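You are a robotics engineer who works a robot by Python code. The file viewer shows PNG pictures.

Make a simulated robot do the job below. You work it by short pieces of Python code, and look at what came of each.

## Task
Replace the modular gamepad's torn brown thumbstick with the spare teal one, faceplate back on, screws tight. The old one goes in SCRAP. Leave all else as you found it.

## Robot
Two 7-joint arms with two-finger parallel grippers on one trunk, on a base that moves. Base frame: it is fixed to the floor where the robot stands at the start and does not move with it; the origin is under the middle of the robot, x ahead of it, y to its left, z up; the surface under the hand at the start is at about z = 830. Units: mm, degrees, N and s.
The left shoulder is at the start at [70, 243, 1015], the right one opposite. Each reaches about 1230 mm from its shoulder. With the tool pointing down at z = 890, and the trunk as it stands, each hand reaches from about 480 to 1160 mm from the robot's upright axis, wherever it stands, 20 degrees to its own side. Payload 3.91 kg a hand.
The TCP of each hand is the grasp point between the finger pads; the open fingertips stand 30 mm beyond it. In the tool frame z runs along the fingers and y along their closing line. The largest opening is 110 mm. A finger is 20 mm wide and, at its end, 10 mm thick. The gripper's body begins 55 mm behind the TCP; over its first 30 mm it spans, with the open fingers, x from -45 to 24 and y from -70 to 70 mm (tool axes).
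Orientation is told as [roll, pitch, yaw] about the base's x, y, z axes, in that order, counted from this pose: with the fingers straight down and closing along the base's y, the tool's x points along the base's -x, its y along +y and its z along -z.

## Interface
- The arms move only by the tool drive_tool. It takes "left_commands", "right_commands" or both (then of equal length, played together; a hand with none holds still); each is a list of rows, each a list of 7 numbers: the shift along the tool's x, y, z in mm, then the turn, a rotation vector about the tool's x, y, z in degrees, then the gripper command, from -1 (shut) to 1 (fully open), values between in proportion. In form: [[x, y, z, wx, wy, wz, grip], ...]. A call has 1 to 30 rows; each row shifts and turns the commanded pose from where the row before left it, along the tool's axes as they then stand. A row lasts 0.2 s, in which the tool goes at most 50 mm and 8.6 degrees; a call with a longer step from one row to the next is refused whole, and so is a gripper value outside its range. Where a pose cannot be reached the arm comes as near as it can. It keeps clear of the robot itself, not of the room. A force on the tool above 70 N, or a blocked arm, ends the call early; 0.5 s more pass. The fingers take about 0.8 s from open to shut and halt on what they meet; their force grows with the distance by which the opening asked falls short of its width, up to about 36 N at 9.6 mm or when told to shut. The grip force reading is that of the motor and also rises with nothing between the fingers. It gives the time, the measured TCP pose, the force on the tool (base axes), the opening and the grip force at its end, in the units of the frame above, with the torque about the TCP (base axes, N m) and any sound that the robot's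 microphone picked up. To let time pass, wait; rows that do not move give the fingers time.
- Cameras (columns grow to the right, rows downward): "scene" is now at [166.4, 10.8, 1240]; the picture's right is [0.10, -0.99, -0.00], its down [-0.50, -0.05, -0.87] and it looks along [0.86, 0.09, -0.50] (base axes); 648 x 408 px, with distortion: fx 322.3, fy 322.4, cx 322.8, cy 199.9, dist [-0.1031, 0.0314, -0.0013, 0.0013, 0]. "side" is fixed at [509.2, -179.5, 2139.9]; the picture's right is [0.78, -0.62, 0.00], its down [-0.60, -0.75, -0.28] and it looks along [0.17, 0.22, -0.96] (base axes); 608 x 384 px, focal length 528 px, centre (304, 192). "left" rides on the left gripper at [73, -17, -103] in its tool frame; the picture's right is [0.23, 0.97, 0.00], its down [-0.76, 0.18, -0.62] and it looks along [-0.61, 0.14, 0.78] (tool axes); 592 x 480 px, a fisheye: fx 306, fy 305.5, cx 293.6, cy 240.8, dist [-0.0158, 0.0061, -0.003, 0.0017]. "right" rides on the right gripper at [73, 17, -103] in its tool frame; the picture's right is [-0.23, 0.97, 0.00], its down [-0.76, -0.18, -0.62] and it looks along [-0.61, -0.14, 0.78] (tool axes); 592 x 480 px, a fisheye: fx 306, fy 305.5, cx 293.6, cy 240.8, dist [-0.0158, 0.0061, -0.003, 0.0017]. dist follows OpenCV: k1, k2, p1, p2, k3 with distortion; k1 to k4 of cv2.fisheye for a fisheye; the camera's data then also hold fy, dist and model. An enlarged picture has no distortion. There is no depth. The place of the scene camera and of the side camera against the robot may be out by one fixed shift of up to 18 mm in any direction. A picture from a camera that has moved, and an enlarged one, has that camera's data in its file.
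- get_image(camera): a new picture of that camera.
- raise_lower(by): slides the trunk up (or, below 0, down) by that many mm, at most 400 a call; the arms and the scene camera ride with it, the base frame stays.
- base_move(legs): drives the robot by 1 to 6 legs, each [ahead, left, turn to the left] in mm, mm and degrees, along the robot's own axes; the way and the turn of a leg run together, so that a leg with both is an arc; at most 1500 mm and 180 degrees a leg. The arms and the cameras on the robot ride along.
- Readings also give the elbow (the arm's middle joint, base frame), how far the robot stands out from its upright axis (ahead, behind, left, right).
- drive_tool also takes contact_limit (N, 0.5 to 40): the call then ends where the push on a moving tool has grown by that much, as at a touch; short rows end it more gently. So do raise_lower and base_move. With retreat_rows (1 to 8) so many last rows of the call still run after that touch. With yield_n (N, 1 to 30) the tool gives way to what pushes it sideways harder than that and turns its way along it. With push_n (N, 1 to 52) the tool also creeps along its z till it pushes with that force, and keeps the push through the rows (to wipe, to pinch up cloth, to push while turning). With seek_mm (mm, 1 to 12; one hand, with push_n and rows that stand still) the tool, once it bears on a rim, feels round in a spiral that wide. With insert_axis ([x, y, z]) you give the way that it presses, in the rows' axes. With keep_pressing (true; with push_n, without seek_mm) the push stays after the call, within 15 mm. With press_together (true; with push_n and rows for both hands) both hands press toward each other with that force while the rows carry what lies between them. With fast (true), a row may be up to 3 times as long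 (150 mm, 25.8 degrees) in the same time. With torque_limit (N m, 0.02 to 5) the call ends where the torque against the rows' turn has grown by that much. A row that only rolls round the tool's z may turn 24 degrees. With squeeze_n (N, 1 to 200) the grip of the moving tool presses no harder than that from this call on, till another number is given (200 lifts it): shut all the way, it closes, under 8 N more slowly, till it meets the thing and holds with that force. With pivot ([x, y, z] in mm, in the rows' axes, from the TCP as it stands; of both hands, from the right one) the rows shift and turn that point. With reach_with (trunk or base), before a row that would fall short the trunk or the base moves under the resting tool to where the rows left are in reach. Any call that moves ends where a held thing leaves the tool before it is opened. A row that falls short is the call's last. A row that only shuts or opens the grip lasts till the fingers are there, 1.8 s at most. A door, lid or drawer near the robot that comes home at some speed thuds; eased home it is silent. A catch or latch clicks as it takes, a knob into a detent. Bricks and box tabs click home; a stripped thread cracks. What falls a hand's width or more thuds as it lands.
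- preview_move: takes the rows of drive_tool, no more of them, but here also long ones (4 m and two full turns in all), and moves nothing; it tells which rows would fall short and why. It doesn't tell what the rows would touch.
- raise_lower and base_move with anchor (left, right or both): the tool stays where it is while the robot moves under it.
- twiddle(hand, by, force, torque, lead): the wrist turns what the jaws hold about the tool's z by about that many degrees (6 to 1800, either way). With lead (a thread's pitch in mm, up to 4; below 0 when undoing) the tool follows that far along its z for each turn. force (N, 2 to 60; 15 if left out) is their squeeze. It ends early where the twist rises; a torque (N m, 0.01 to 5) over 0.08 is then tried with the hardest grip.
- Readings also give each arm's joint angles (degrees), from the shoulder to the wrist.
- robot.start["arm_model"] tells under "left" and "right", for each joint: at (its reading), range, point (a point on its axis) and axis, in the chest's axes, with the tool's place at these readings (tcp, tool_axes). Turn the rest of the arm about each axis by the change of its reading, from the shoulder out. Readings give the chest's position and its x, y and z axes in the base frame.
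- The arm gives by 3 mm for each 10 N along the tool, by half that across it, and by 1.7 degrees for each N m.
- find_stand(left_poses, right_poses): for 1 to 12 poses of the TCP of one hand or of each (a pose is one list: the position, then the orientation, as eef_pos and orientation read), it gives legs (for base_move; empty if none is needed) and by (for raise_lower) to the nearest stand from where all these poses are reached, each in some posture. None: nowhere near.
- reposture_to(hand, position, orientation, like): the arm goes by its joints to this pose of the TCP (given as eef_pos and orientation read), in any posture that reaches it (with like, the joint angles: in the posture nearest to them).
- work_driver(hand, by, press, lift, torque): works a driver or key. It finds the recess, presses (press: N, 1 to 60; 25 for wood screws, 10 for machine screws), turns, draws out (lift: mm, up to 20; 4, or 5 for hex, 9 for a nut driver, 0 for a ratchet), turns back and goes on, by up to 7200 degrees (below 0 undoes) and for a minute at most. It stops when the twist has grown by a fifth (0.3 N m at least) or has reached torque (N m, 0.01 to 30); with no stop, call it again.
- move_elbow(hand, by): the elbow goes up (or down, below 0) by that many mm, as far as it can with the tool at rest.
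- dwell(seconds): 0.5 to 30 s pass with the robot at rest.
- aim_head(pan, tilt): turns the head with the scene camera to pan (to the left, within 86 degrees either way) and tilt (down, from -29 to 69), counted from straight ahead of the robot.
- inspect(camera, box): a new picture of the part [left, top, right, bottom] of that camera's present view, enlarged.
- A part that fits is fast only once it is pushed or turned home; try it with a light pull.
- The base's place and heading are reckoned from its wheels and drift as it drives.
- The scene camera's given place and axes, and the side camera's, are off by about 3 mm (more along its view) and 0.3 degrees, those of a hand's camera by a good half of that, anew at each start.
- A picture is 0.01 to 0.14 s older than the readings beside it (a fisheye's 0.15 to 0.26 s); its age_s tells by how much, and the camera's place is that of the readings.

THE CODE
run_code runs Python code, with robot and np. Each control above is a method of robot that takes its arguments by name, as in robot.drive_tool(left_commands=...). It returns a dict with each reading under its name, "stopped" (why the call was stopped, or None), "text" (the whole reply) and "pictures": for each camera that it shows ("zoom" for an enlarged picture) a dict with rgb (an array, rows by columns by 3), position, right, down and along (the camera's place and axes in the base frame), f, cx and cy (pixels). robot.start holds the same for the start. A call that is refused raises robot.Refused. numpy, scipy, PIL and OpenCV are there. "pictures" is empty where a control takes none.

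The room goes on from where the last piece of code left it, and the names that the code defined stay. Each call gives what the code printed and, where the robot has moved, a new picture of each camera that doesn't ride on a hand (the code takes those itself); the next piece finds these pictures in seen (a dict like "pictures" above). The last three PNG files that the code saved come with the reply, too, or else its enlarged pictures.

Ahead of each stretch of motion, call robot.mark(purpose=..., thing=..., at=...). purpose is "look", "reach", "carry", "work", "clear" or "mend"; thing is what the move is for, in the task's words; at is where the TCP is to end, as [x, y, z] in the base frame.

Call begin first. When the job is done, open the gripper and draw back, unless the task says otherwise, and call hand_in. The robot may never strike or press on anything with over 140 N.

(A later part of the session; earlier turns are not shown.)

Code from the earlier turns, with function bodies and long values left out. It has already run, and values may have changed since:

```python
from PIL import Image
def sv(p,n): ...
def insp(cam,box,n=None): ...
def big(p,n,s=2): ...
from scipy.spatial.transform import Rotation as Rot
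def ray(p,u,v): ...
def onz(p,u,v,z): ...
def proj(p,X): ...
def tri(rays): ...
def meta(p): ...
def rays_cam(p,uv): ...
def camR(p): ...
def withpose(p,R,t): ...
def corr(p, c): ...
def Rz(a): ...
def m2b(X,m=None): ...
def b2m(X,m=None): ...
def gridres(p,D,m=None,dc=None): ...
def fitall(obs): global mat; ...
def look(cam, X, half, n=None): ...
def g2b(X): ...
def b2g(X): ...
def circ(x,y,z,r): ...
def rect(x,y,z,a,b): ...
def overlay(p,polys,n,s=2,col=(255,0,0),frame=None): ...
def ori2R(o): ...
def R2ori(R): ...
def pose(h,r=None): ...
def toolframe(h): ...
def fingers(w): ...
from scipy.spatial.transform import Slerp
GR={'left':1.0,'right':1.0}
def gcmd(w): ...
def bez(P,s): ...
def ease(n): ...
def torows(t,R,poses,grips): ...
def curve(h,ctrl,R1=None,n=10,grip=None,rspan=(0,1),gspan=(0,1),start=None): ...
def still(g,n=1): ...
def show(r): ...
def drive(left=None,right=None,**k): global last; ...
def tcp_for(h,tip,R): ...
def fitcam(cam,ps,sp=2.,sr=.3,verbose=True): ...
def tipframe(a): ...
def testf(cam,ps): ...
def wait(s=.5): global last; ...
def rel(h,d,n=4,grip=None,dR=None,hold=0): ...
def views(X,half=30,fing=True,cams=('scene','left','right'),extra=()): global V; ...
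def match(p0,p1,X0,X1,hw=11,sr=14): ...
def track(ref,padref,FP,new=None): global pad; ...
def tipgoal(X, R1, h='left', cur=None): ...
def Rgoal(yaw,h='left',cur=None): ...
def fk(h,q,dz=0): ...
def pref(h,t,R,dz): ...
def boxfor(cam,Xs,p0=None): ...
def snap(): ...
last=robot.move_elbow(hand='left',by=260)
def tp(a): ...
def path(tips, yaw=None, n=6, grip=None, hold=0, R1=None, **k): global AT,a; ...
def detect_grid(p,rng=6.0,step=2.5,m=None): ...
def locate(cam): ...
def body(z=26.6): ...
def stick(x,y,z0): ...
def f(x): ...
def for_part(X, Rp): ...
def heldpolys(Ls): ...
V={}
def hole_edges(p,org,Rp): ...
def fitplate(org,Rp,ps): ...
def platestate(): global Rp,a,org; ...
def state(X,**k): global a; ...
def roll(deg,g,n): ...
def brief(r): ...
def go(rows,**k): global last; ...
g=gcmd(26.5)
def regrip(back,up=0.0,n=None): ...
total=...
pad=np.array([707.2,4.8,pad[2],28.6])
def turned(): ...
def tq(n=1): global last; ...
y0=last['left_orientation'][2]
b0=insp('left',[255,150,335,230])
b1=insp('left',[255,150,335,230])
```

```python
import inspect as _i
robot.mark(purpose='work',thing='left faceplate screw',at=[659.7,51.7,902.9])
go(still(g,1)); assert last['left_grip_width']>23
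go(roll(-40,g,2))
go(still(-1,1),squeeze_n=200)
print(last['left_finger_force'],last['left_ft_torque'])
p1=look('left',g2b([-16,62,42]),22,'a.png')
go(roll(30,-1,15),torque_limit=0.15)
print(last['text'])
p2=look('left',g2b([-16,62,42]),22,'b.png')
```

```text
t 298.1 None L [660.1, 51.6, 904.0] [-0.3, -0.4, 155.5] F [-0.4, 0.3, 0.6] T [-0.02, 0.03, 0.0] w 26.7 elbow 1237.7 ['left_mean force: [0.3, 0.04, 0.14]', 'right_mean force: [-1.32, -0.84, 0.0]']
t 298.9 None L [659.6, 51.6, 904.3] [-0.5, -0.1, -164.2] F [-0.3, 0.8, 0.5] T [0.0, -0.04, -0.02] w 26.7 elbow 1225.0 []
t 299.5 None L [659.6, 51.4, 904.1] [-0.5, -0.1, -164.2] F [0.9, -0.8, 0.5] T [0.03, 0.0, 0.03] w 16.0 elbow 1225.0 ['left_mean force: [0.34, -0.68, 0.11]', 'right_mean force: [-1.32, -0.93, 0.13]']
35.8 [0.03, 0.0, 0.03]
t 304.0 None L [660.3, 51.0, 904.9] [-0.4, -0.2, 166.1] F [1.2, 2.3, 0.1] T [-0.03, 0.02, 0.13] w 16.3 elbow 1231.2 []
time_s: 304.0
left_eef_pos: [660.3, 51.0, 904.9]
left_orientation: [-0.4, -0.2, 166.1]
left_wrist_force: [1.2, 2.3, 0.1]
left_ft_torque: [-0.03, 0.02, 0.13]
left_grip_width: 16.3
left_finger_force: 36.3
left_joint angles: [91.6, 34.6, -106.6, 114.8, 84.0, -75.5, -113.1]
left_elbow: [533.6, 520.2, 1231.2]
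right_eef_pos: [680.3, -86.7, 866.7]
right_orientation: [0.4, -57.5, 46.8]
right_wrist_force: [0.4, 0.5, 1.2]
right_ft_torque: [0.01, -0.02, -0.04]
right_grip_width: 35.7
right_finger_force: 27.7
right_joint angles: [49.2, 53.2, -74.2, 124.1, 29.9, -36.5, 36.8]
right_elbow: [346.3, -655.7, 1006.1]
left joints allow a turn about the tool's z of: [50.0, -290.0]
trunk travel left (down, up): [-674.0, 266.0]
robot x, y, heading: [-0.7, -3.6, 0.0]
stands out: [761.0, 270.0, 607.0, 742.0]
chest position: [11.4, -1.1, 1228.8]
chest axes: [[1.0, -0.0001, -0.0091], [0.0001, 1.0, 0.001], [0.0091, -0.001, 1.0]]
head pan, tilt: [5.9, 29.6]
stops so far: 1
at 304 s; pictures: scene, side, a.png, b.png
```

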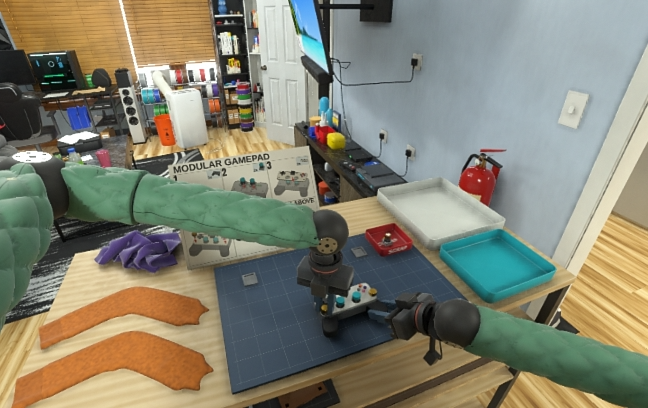

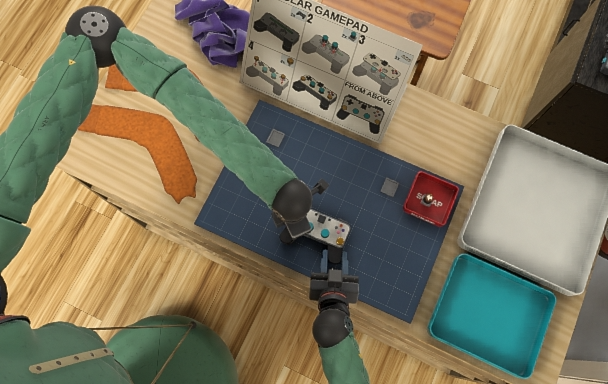

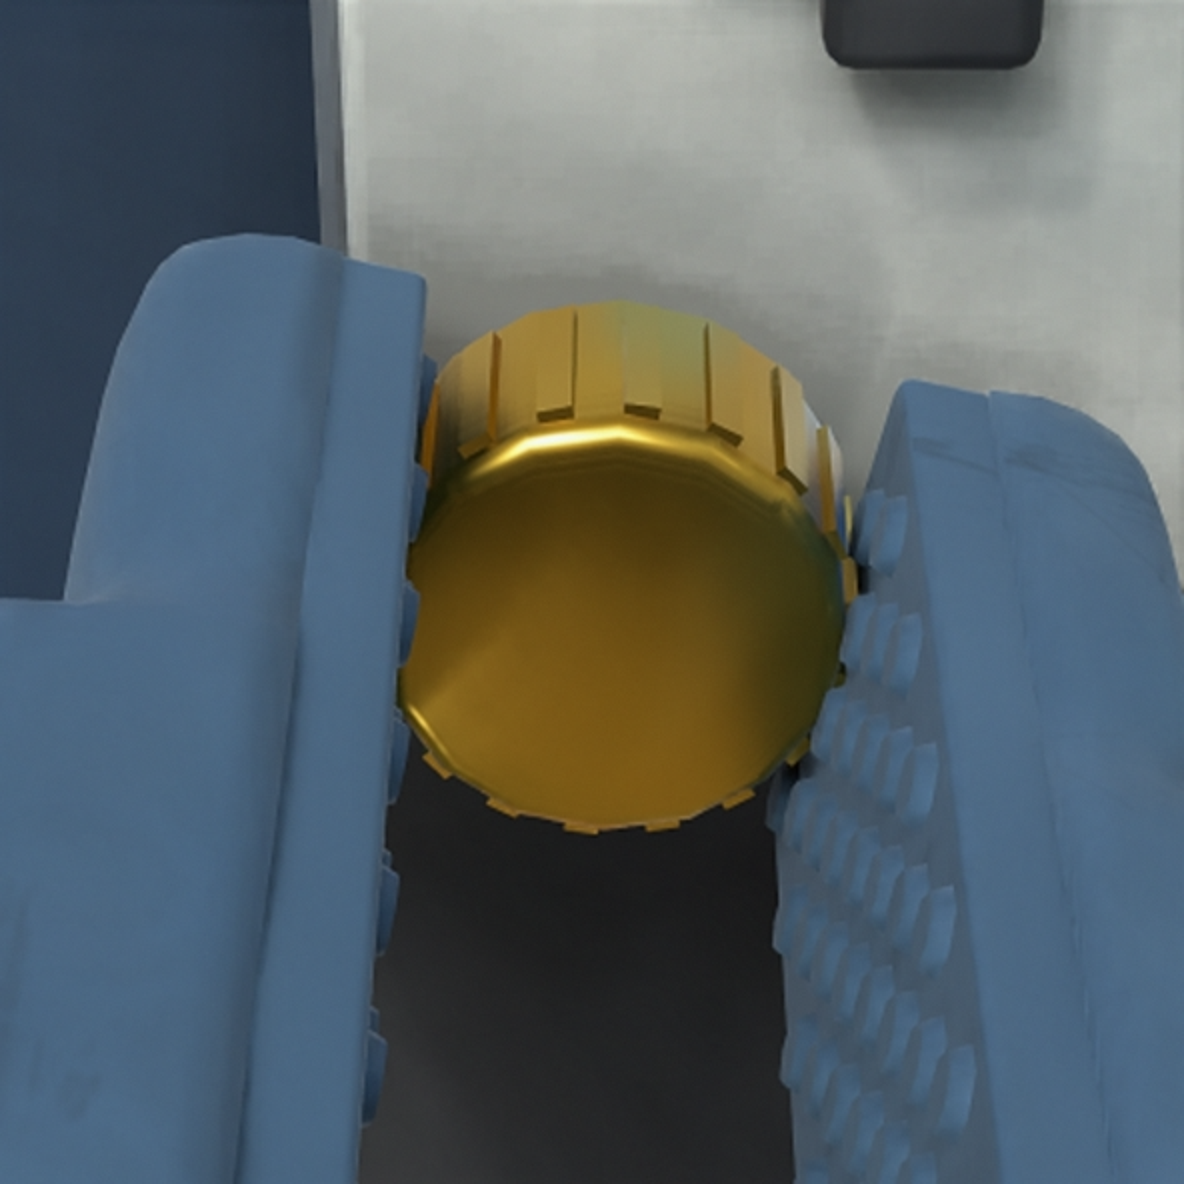

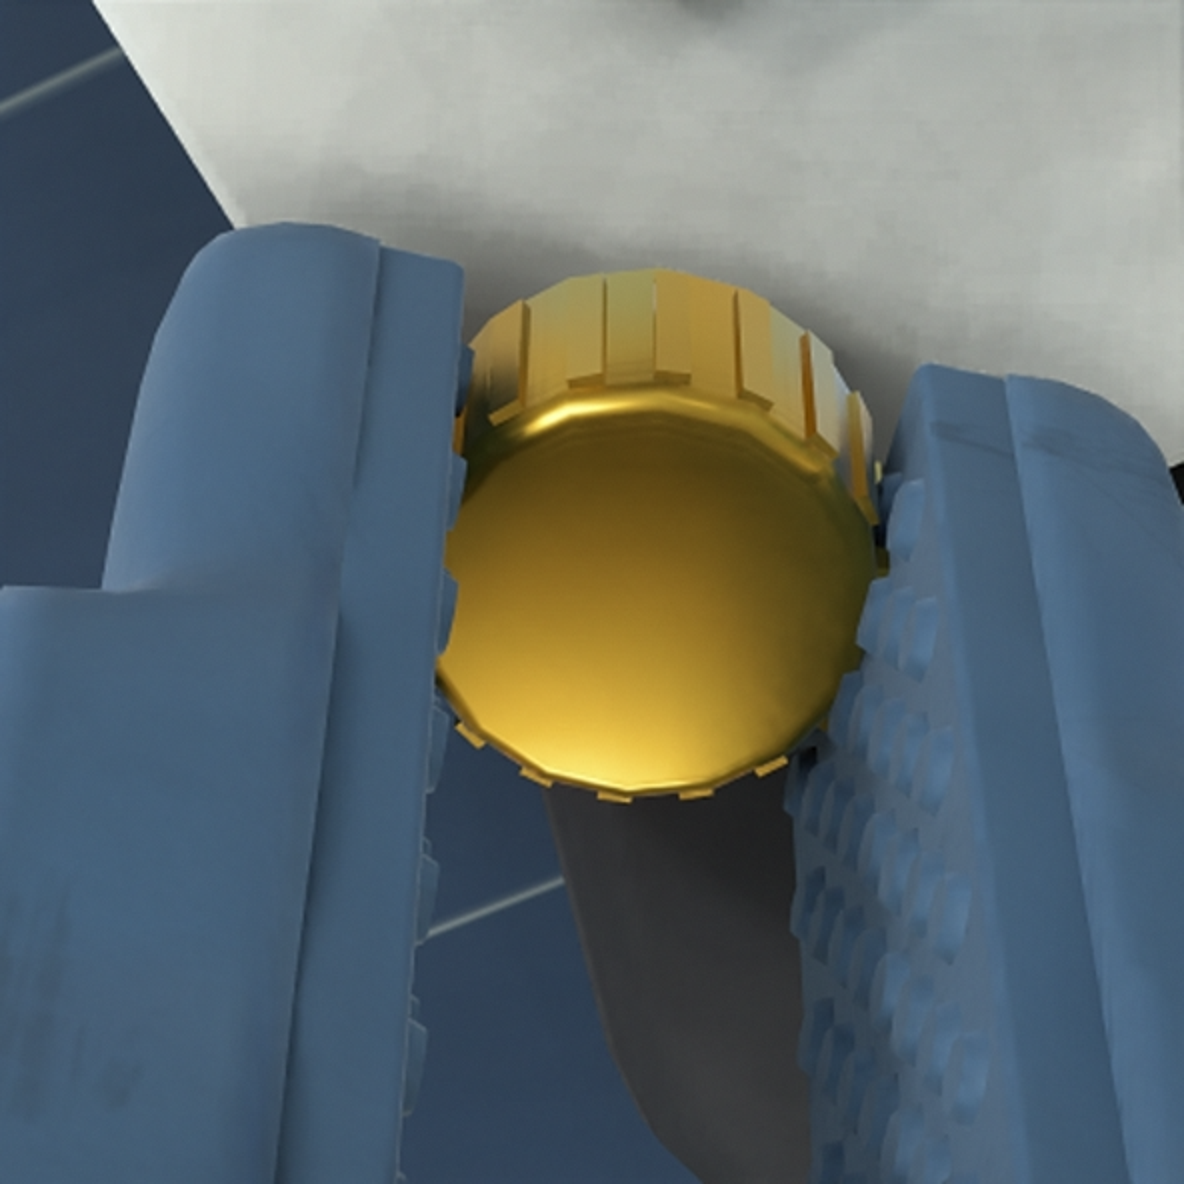

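```python
from PIL import Image
import cv2
A=np.array(Image.open('a.png').convert('RGB'));B=np.array(Image.open('b.png').convert('RGB'))
print(A.shape,p1['rgb'].shape)
ca=A[280:860,370:890]; cb=B[280-32:860-32,370+33:890+33]
def enh(c):
    gr=cv2.cvtColor(c,cv2.COLOR_RGB2GRAY).astype(np.float32)
    d=gr-cv2.GaussianBlur(gr,(0,0),8)
    return np.clip(128+d*5,0,255).astype(np.uint8)
Image.fromarray(np.vstack([ca[:260],cb[:260]])).resize((1300,1300),Image.LANCZOS).save('c.png')
Image.fromarray(np.vstack([enh(ca)[:260],enh(cb)[:260]])).resize((1300,1300),Image.LANCZOS).save('d.png')
Image.fromarray(np.vstack([enh(ca)[380:],enh(cb)[380:]])).resize((1300,1000),Image.LANCZOS).save('e.png')
```

```text
(1184, 1184, 3) (592, 592, 3)
at 304 s; pictures: c.png, d.png, e.png
```

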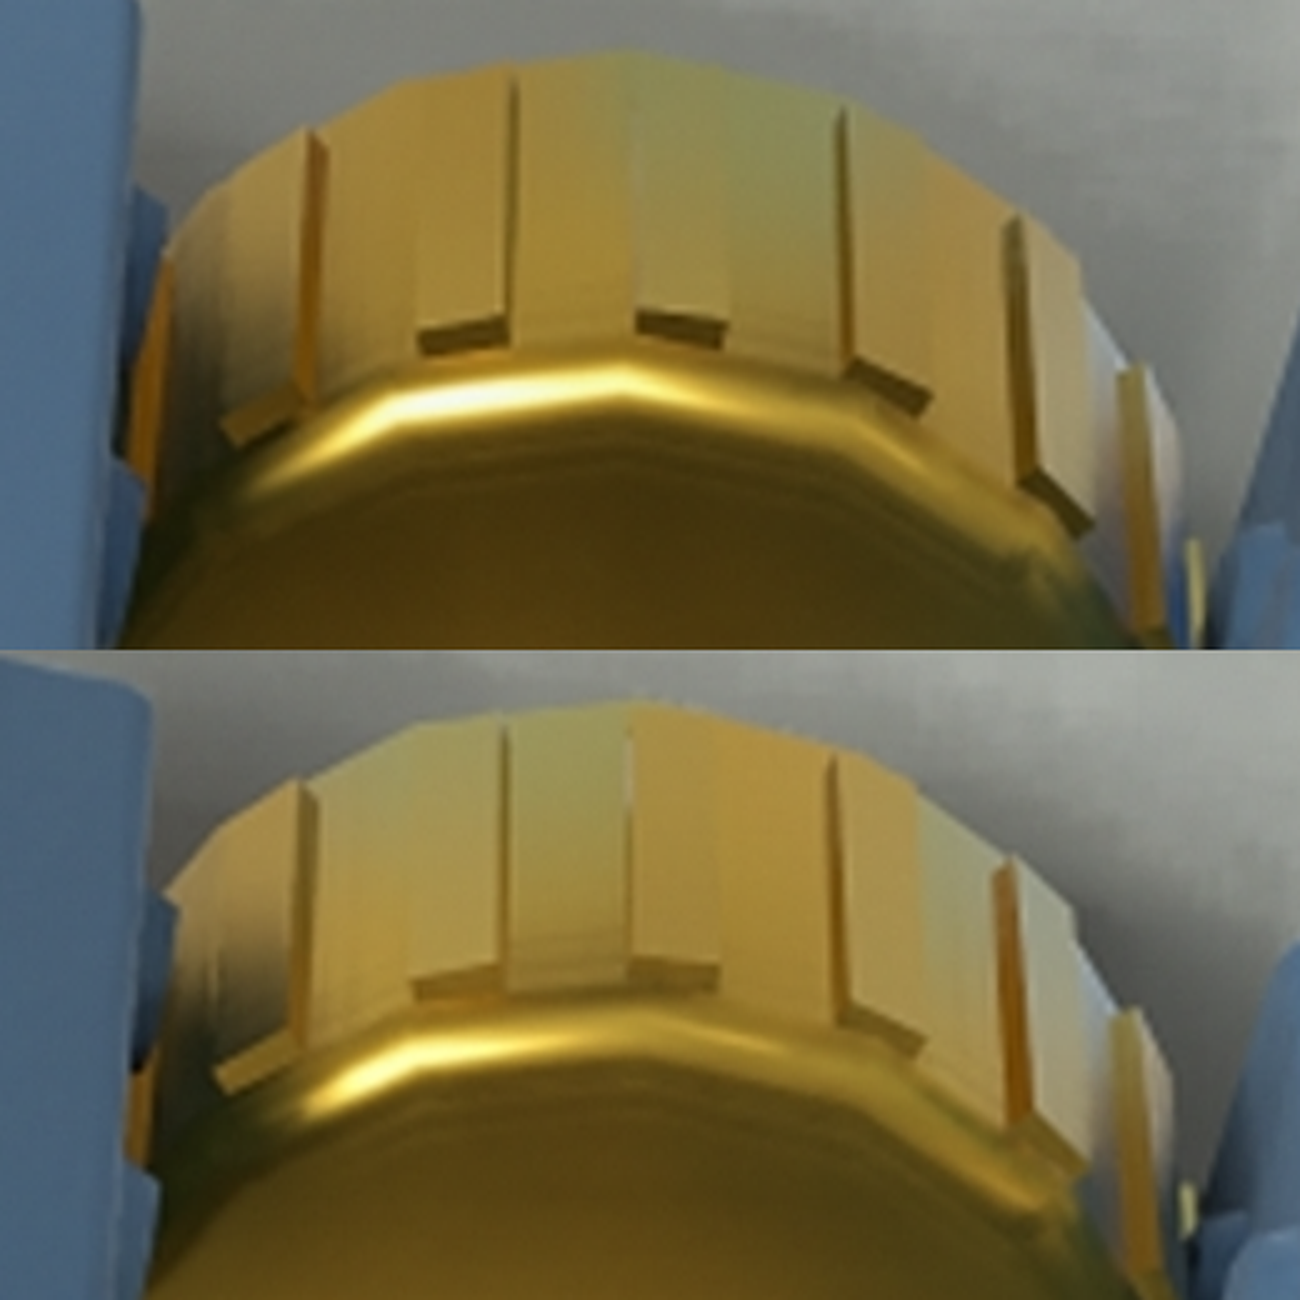

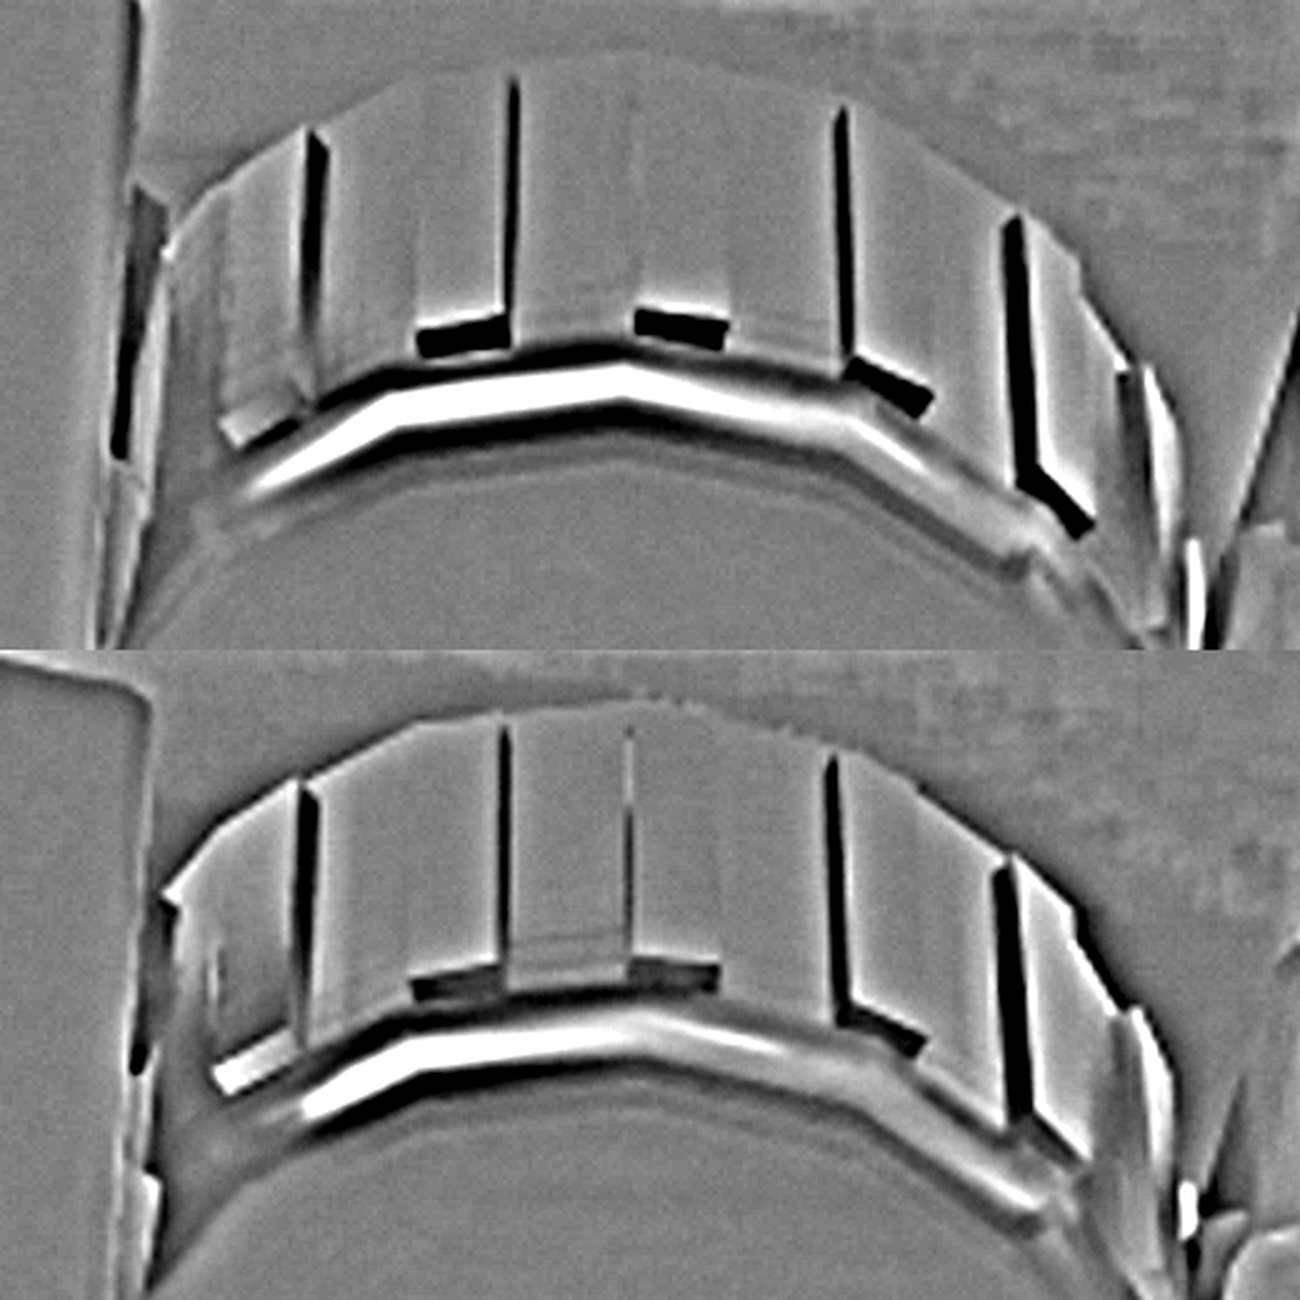

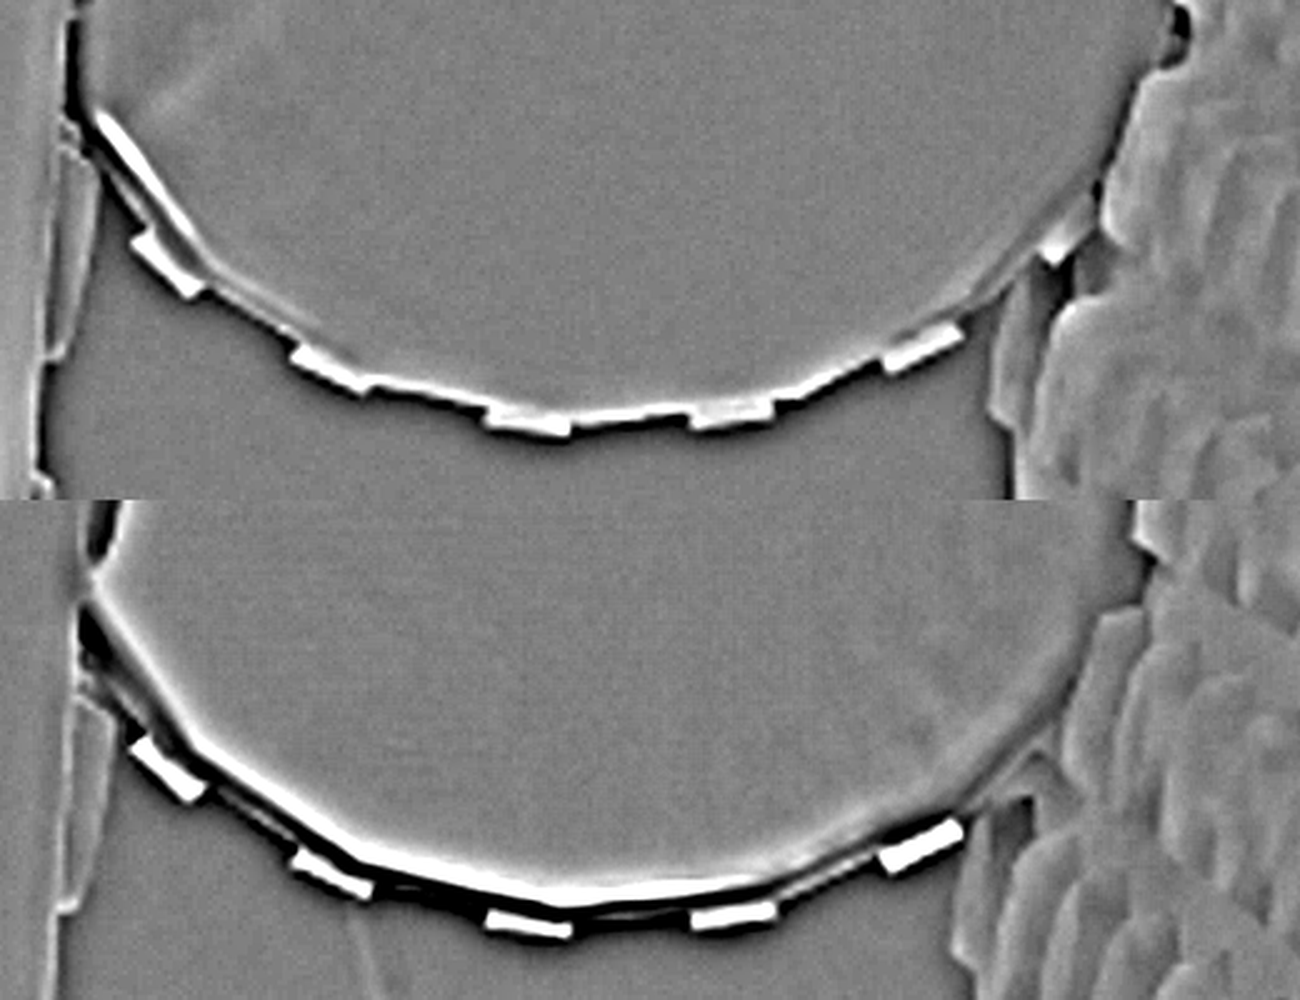

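```python
a=locate('left')
t0,R0=tp(a); y0=R2ori(R0)[2]; print(t0,y0)
R1=ori2R([0,0,75])
ctrl=[t0]+[g2b(X)+np.array([0,0,30.]) for X in ([-16,62,100],[-16,-61.5,85],[-16,-61.5,55])]
ss=np.linspace(0,1,200); C=np.array([bez(ctrl,s) for s in ss]); L=np.r_[0,np.cumsum(np.linalg.norm(np.diff(C,axis=0),axis=1))]
n=18; E=ease(n); tot=435-y0
Rend0=Rz(-tot)@R1 if np.shape(Rz(0))==(3,3) else None
sl=Slerp([0,1],Rot.from_matrix([R0,Rend0]))
poses=[(np.array([np.interp(s*L[-1],L,C[:,k]) for k in range(3)]),Rz(tot*s)@sl(s).as_matrix()) for s in E]
rows=torows(t0,R0,poses,[g]*n)
print(np.round(rows,1)); print([np.round(b2g(p-[0,0,30]),0) for p,_ in poses])
print(R2ori(poses[-1][1]))
pv=robot.preview_move(left_commands=rows+[[0,0,17,0,0,0,g]]+roll(240,g,10)); print(pv['text'])
```

```text
left n 1457 med 0.034 cal [-3.64 -4.38 -3.67  0.23  1.31 -1.36]
 tip in pad frame [-16.34  62.48  35.88] mat [35.38 39.26 35.88] ori [ -0.41   0.24 168.07] offset [ 2.69  0.61 -5.09]
[662.78  51.65 899.81] 0.0
[[  0.1   0.1  -3.2   0.   -0.1  -9.   -0.5]
 [  0.4   0.5  -5.1   0.1  -0.1 -14.3  -0.5]
 [  0.7   1.8  -6.6   0.1  -0.1 -19.   -0.5]
 [ -0.    3.9  -7.4   0.1  -0.2 -23.   -0.5]
 [ -2.6   5.7  -7.2   0.1  -0.2 -26.4  -0.5]
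 [ -6.6   5.4  -6.1   0.1  -0.2 -29.1  -0.5]
 [-10.1   1.8  -4.6   0.1  -0.2 -31.1  -0.5]
 [-10.6  -4.1  -3.    0.1  -0.2 -32.4  -0.5]
 [ -7.   -9.6  -1.5   0.1  -0.2 -33.1  -0.5]
 [ -0.7 -12.   -0.2   0.1  -0.2 -33.1  -0.5]
 [  5.8 -10.1   0.9   0.1  -0.2 -32.4  -0.5]
 [  9.8  -5.1   1.9   0.1  -0.2 -31.1  -0.5]
 [ 10.1   0.7   2.8   0.1  -0.2 -29.1  -0.5]
 [  7.4   4.8   3.6   0.1  -0.2 -26.4  -0.5]
 [  3.7   6.2   4.2   0.1  -0.2 -23.   -0.5]
 [  0.7   4.9   4.7   0.1  -0.1 -19.   -0.5]
 [ -0.5   2.4   4.5   0.1  -0.1 -14.3  -0.5]
 [ -0.2   0.5   3.2   0.   -0.1  -9.   -0.5]]
[array([-17.,  62.,  39.]), array([-17.,  62.,  44.]), array([-16.,  60.,  51.]), array([-16.,  56.,  58.]), array([-16.,  49.,  65.]), array([-16.,  41.,  71.]), array([-16.,  31.,  76.]), array([-16.,  19.,  79.]), array([-16.,   7.,  80.]), array([-16.,  -5.,  81.]), array([-16., -16.,  80.]), array([-16., -27.,  78.]), array([-16., -38.,  75.]), array([-16., -47.,  72.]), array([-16., -54.,  68.]), array([-16., -59.,  63.]), array([-16., -61.,  58.]), array([-16., -61.,  55.])]
[-0.  0. 75.]
left hand would fall short: row 12, 13, 14, 15, 16, 17, 18, 19, 20, 21, 22, 23, 24, 25 (row 12: joint 3, 7 at its end (1 is at the shoulder); short by 3.0 mm and 9.0 degrees; another posture of the arm reaches the last pose; with reach_with the robot looks for a place from which the rows are in reach)
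at 304 s; pictures: scene, side, 1059_zoom.png, 1060_zoom.png, 1061_zoom.png
```

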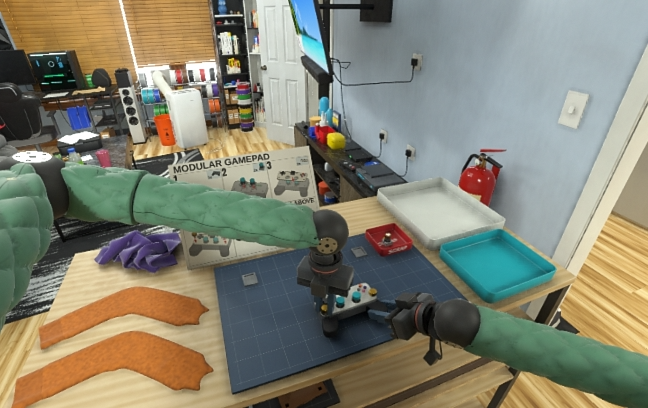

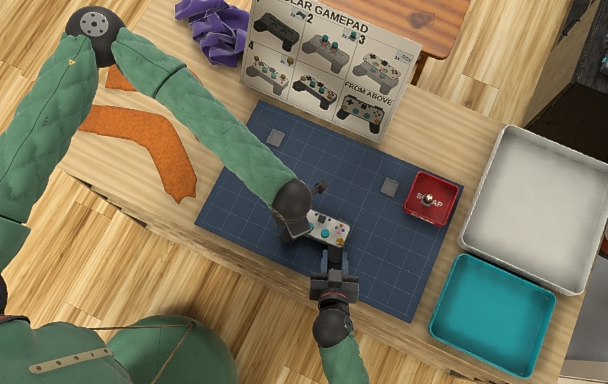

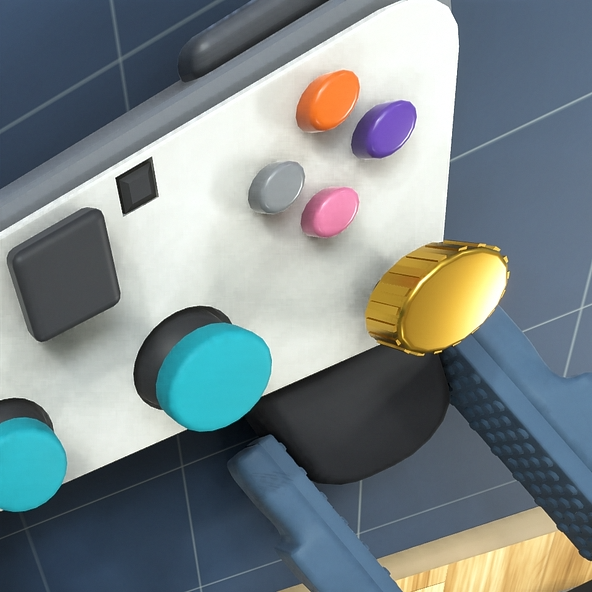

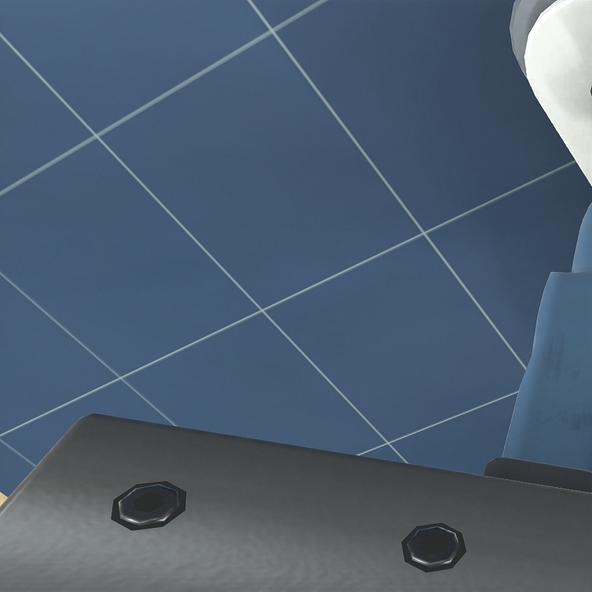

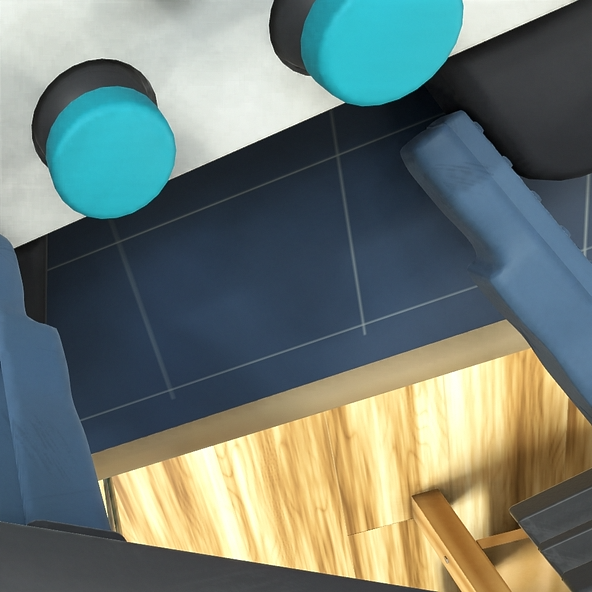

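```python
import types
def names(c):
    s=set(c.co_names)
    for k in c.co_consts:
        if isinstance(k,types.CodeType): s|=names(k)
    return s
over={'R0','C','L','E','A','B','n','sl','ss','ctrl','R1','t0','y0','ca','cb','p1','p2','f','tot','rows','poses','pv','enh'}
for k_,v_ in list(globals().items()):
    if isinstance(v_,types.FunctionType):
        h_=names(v_.__code__)&over
        if h_: print(k_,h_)
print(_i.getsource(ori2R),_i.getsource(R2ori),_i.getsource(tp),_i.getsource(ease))
R0=np.diag([-1.,1,-1])
print(R2ori(a[1]))
```

```text
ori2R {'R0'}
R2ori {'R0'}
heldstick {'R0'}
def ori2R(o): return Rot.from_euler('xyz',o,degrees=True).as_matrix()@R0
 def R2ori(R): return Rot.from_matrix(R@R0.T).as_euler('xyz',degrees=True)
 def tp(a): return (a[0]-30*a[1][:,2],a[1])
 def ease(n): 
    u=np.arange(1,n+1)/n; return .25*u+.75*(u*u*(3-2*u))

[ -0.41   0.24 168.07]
at 304 s; pictures: none, as the robot has not moved
```

```python
def swing(tips,yaw1,n,grip):
    ta,Ra=tp(a); tot=(yaw1-R2ori(Ra)[2])%360; Rb=ori2R([0,0,yaw1])
    ctrl=[ta]+[g2b(X)+np.array([0,0,30.]) for X in tips]
    C=np.array([bez(ctrl,s) for s in np.linspace(0,1,200)]); L=np.r_[0,np.cumsum(np.linalg.norm(np.diff(C,axis=0),axis=1))]
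    sl=Slerp([0,1],Rot.from_matrix([Ra,Rz(-tot)@Rb]))
    poses=[(np.array([np.interp(s*L[-1],L,C[:,k]) for k in range(3)]),Rz(tot*s)@sl(s).as_matrix()) for s in ease(n)]
    return torows(ta,Ra,poses,[grip]*n),poses
rows,poses=swing(([-16,63,105],[-16,-62.5,88],[-16,-61.5,56]),75,17,g)
print(np.round(rows,1)); print([np.round(b2g(p-[0,0,30]),0).tolist() for p,_ in poses])
print(R2ori(poses[-1][1]))
pv=robot.preview_move(left_commands=rows+[[0,0,18,0,0,0,g]]+roll(290,g,12)); print(pv['text'])
```

```text
[[  0.1   0.   -3.6   0.   -0.   -5.9  -0.5]
 [  0.4   0.5  -5.8   0.   -0.1  -9.6  -0.5]
 [  0.9   1.8  -7.4   0.   -0.1 -12.8  -0.5]
 [  1.    4.1  -8.3   0.   -0.1 -15.5  -0.5]
 [ -0.3   7.   -8.    0.   -0.1 -17.7  -0.5]
 [ -3.4   9.1  -6.6   0.   -0.1 -19.4  -0.5]
 [ -7.4   8.8  -4.7   0.   -0.1 -20.6  -0.5]
 [-11.    6.2  -2.8   0.   -0.1 -21.3  -0.5]
 [-12.9   1.8  -1.1   0.   -0.1 -21.6  -0.5]
 [-12.5  -3.    0.4   0.   -0.1 -21.3  -0.5]
 [-10.1  -7.1   1.7  -0.   -0.1 -20.6  -0.5]
 [ -6.4  -9.4   2.9  -0.   -0.1 -19.4  -0.5]
 [ -2.6  -9.6   3.9  -0.   -0.  -17.7  -0.5]
 [  0.4  -8.    4.8  -0.   -0.  -15.5  -0.5]
 [  1.7  -5.2   5.4  -0.   -0.  -12.8  -0.5]
 [  1.3  -2.2   5.2  -0.   -0.   -9.6  -0.5]
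 [  0.3  -0.3   3.5  -0.   -0.   -5.9  -0.5]]
[[-17.0, 62.0, 39.0], [-16.0, 62.0, 45.0], [-16.0, 60.0, 53.0], [-16.0, 55.0, 61.0], [-16.0, 48.0, 69.0], [-16.0, 39.0, 75.0], [-16.0, 27.0, 80.0], [-16.0, 14.0, 83.0], [-16.0, 1.0, 84.0], [-16.0, -11.0, 83.0], [-16.0, -24.0, 82.0], [-16.0, -35.0, 79.0], [-16.0, -45.0, 75.0], [-16.0, -53.0, 70.0], [-16.0, -59.0, 65.0], [-16.0, -61.0, 60.0], [-16.0, -61.0, 56.0]]
[ 0.  0. 75.]
every row is in reach
at 304 s; pictures: scene, side
```

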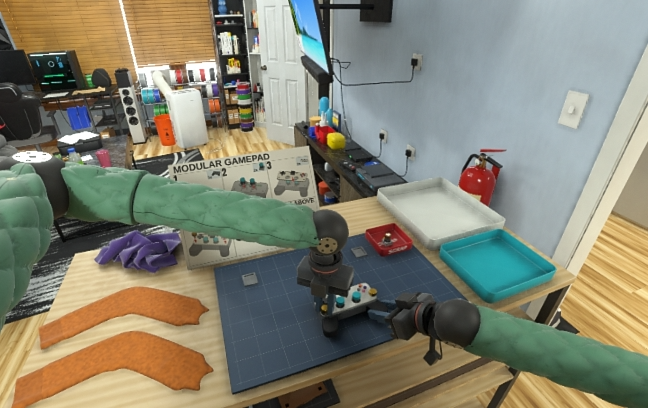

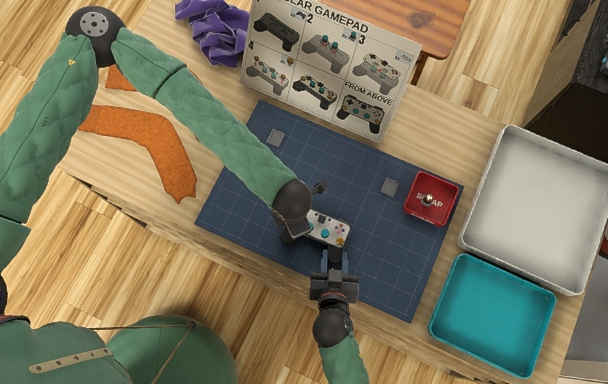

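```python
robot.mark(purpose='clear',thing='left faceplate screw',at=[660.3,51.0,904.9])
go(still(g,1)); assert last['left_grip_width']>23
robot.mark(purpose='reach',thing='right faceplate screw',at=[float(v) for v in g2b([-16,-61.5,68.2])-np.array([3.2,.6,-4])])
go(rows+still(g,2),fast=True)
a=locate('left')
views([-16,-61.5,44],half=32)
print(last['text'])
```

```text
t 304.5 None L [660.7, 51.3, 904.3] [-0.5, -0.3, 165.6] F [0.0, -0.4, 0.1] T [-0.03, 0.0, -0.01] w 26.3 elbow 1233.3 ['left_mean force: [0.12, 0.99, -0.77]', 'right_mean force: [0.12, -0.33, 0.24]']
t 308.4 None L [714.8, -60.5, 925.0] [0.5, 0.1, 72.6] F [0.4, 0.0, 0.1] T [0.0, 0.02, 0.02] w 26.3 elbow 1219.9 ['left_mean force: [-0.02, 0.0, -0.09]', 'right_mean force: [0.16, -0.15, 0.53]']
left n 1620 med 0.028 cal [-2.69 -3.52 -1.93  0.03  0.03  0.14]
 tip in pad frame [-22.24 -61.58  56.8 ] mat [ 33.38 -84.93  56.8 ] ori [ 0.47  0.23 72.59] offset [ 2.61  0.55 -4.27]
time_s: 308.4
left_eef_pos: [714.8, -60.5, 925.0]
left_orientation: [0.5, 0.1, 72.6]
left_wrist_force: [0.4, 0.0, 0.1]
left_mean force: [-0.02, 0.0, -0.09]
left_ft_torque: [0.0, 0.02, 0.02]
left_grip_width: 26.3
left_finger_force: 0.0
left_joint angles: [89.8, 22.7, -101.1, 102.3, 87.4, -79.1, 152.5]
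left_elbow: [583.7, 419.0, 1219.9]
right_eef_pos: [680.2, -86.7, 866.6]
right_orientation: [0.3, -57.4, 46.8]
right_wrist_force: [0.7, -1.3, 0.0]
right_mean force: [0.16, -0.15, 0.53]
right_ft_torque: [0.0, 0.06, 0.23]
right_grip_width: 35.7
right_finger_force: 27.9
right_joint angles: [49.4, 53.1, -74.1, 124.3, 30.0, -36.8, 36.8]
right_elbow: [346.4, -654.0, 1002.2]
left joints allow a turn about the tool's z of: [320.0, -20.0]
trunk travel left (down, up): [-674.0, 266.0]
robot x, y, heading: [-0.7, -3.6, 0.0]
stands out: [776.0, 270.0, 494.0, 743.0]
chest position: [11.1, -2.0, 1225.0]
chest axes: [[1.0, 0.0, -0.0095], [0.0, 1.0, 0.002], [0.0095, -0.002, 1.0]]
head pan, tilt: [5.9, 29.6]
stops so far: 1
at 308 s; pictures: scene, side, a.png, b.png, c.png
```

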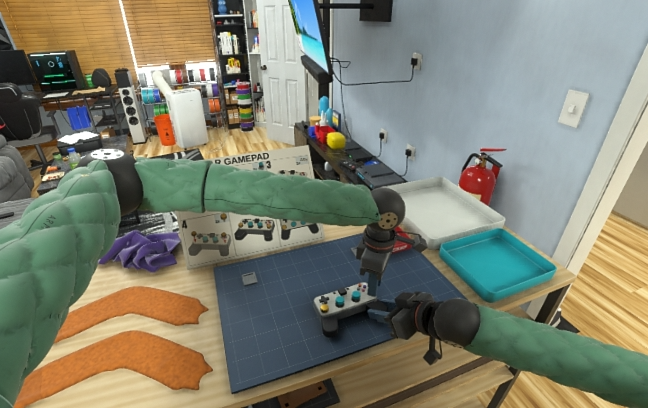

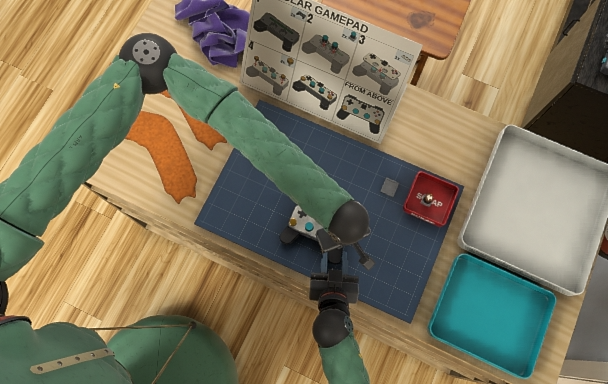

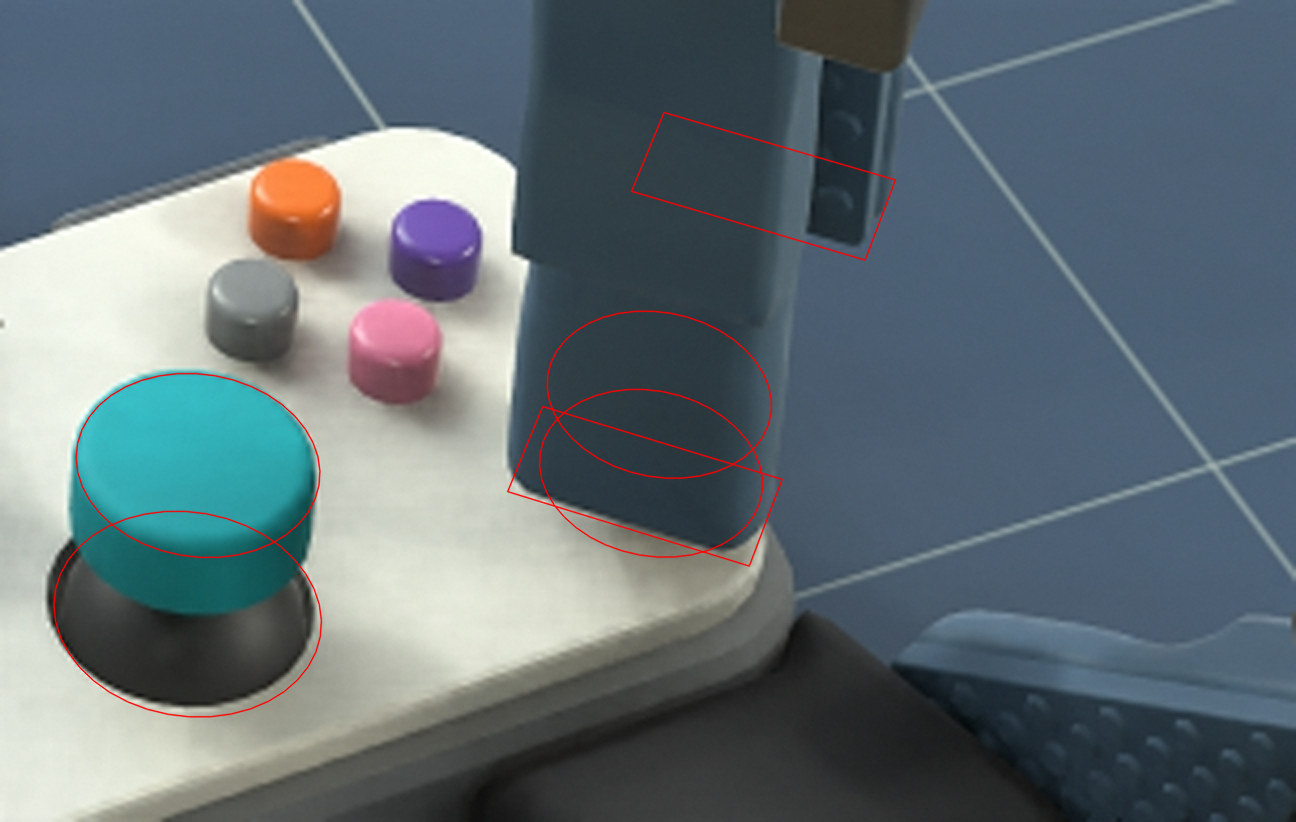

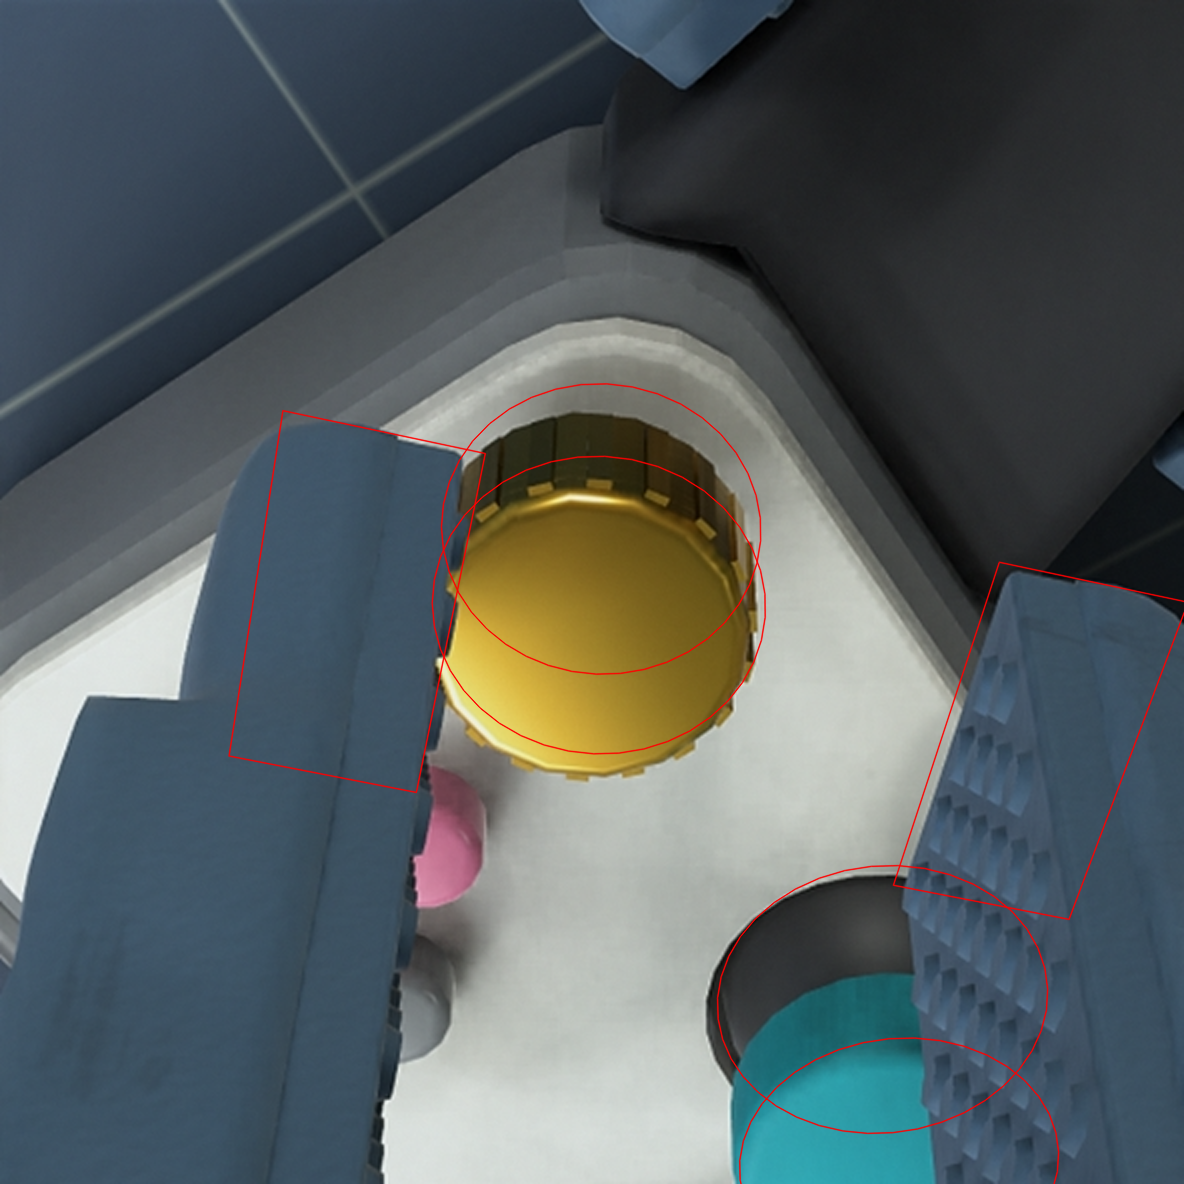

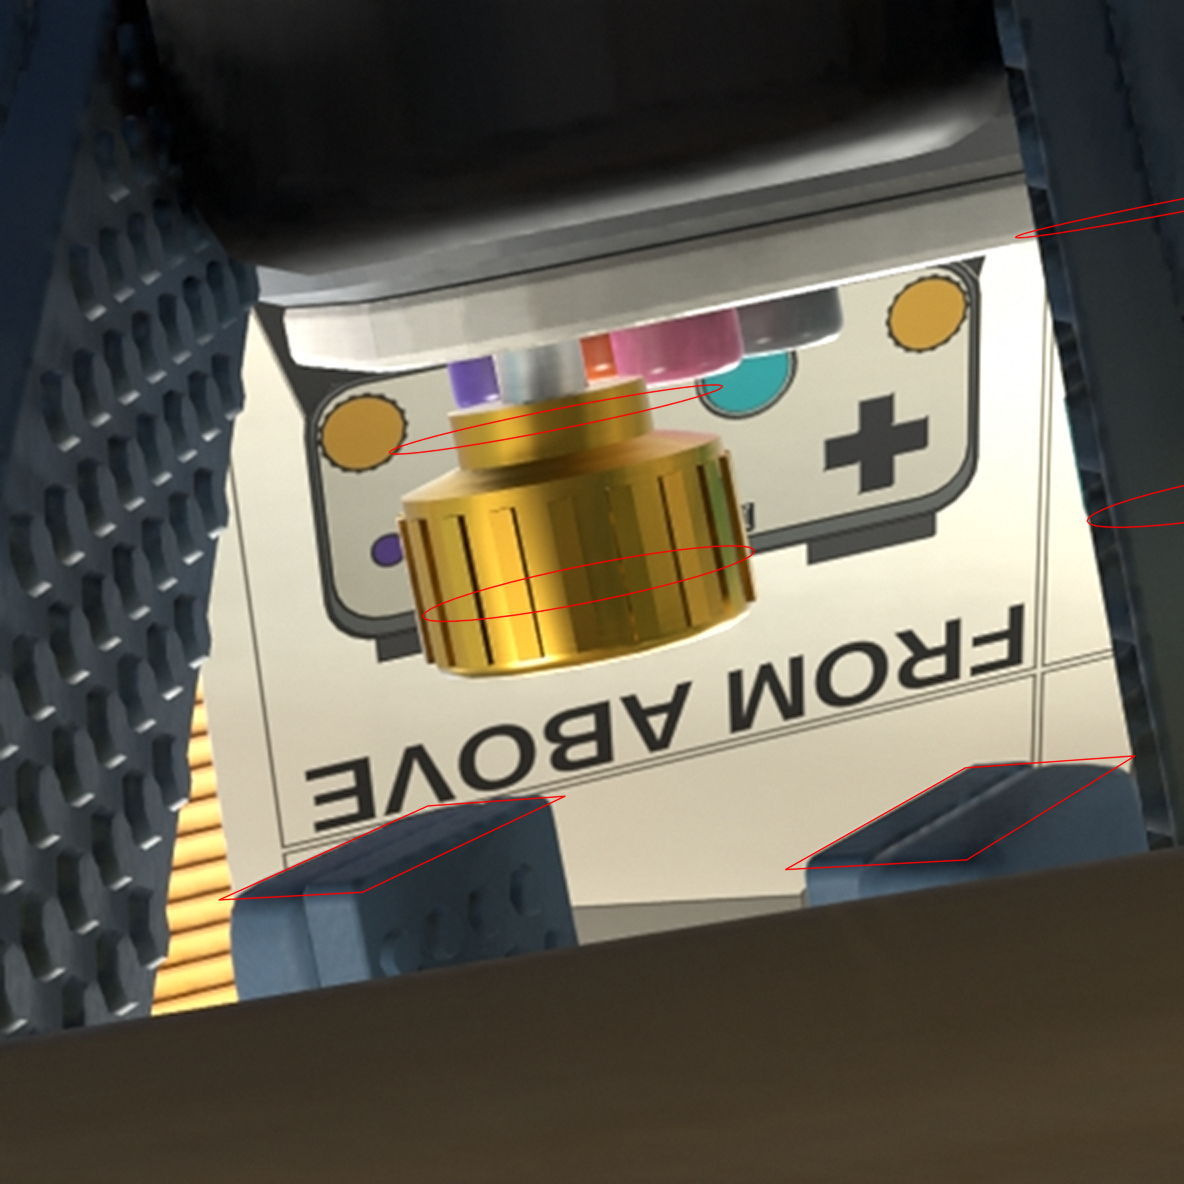

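```python
from scipy.optimize import least_squares
q=V['left']
r_=least_squares(lambda x: (proj(q,[g2b([x[0],x[1],46.3])])[0]-np.array([594,634])/2),[-16,-62]).x
print(r_)
circ_=lambda c,r,h: np.array([[c[0]+r*np.cos(t),c[1]+r*np.sin(t),h] for t in np.linspace(0,6.2832,60)])
overlay(V['left'],[circ_(r_,9,46.0),circ_(r_,9,38.2)],'b.png'); overlay(V['right'],[circ_(r_,9,46.0),circ_(r_,9,38.2)],'c.png')
```

```text
[-15.79 -62.13]
at 308 s; pictures: b.png, c.png
```

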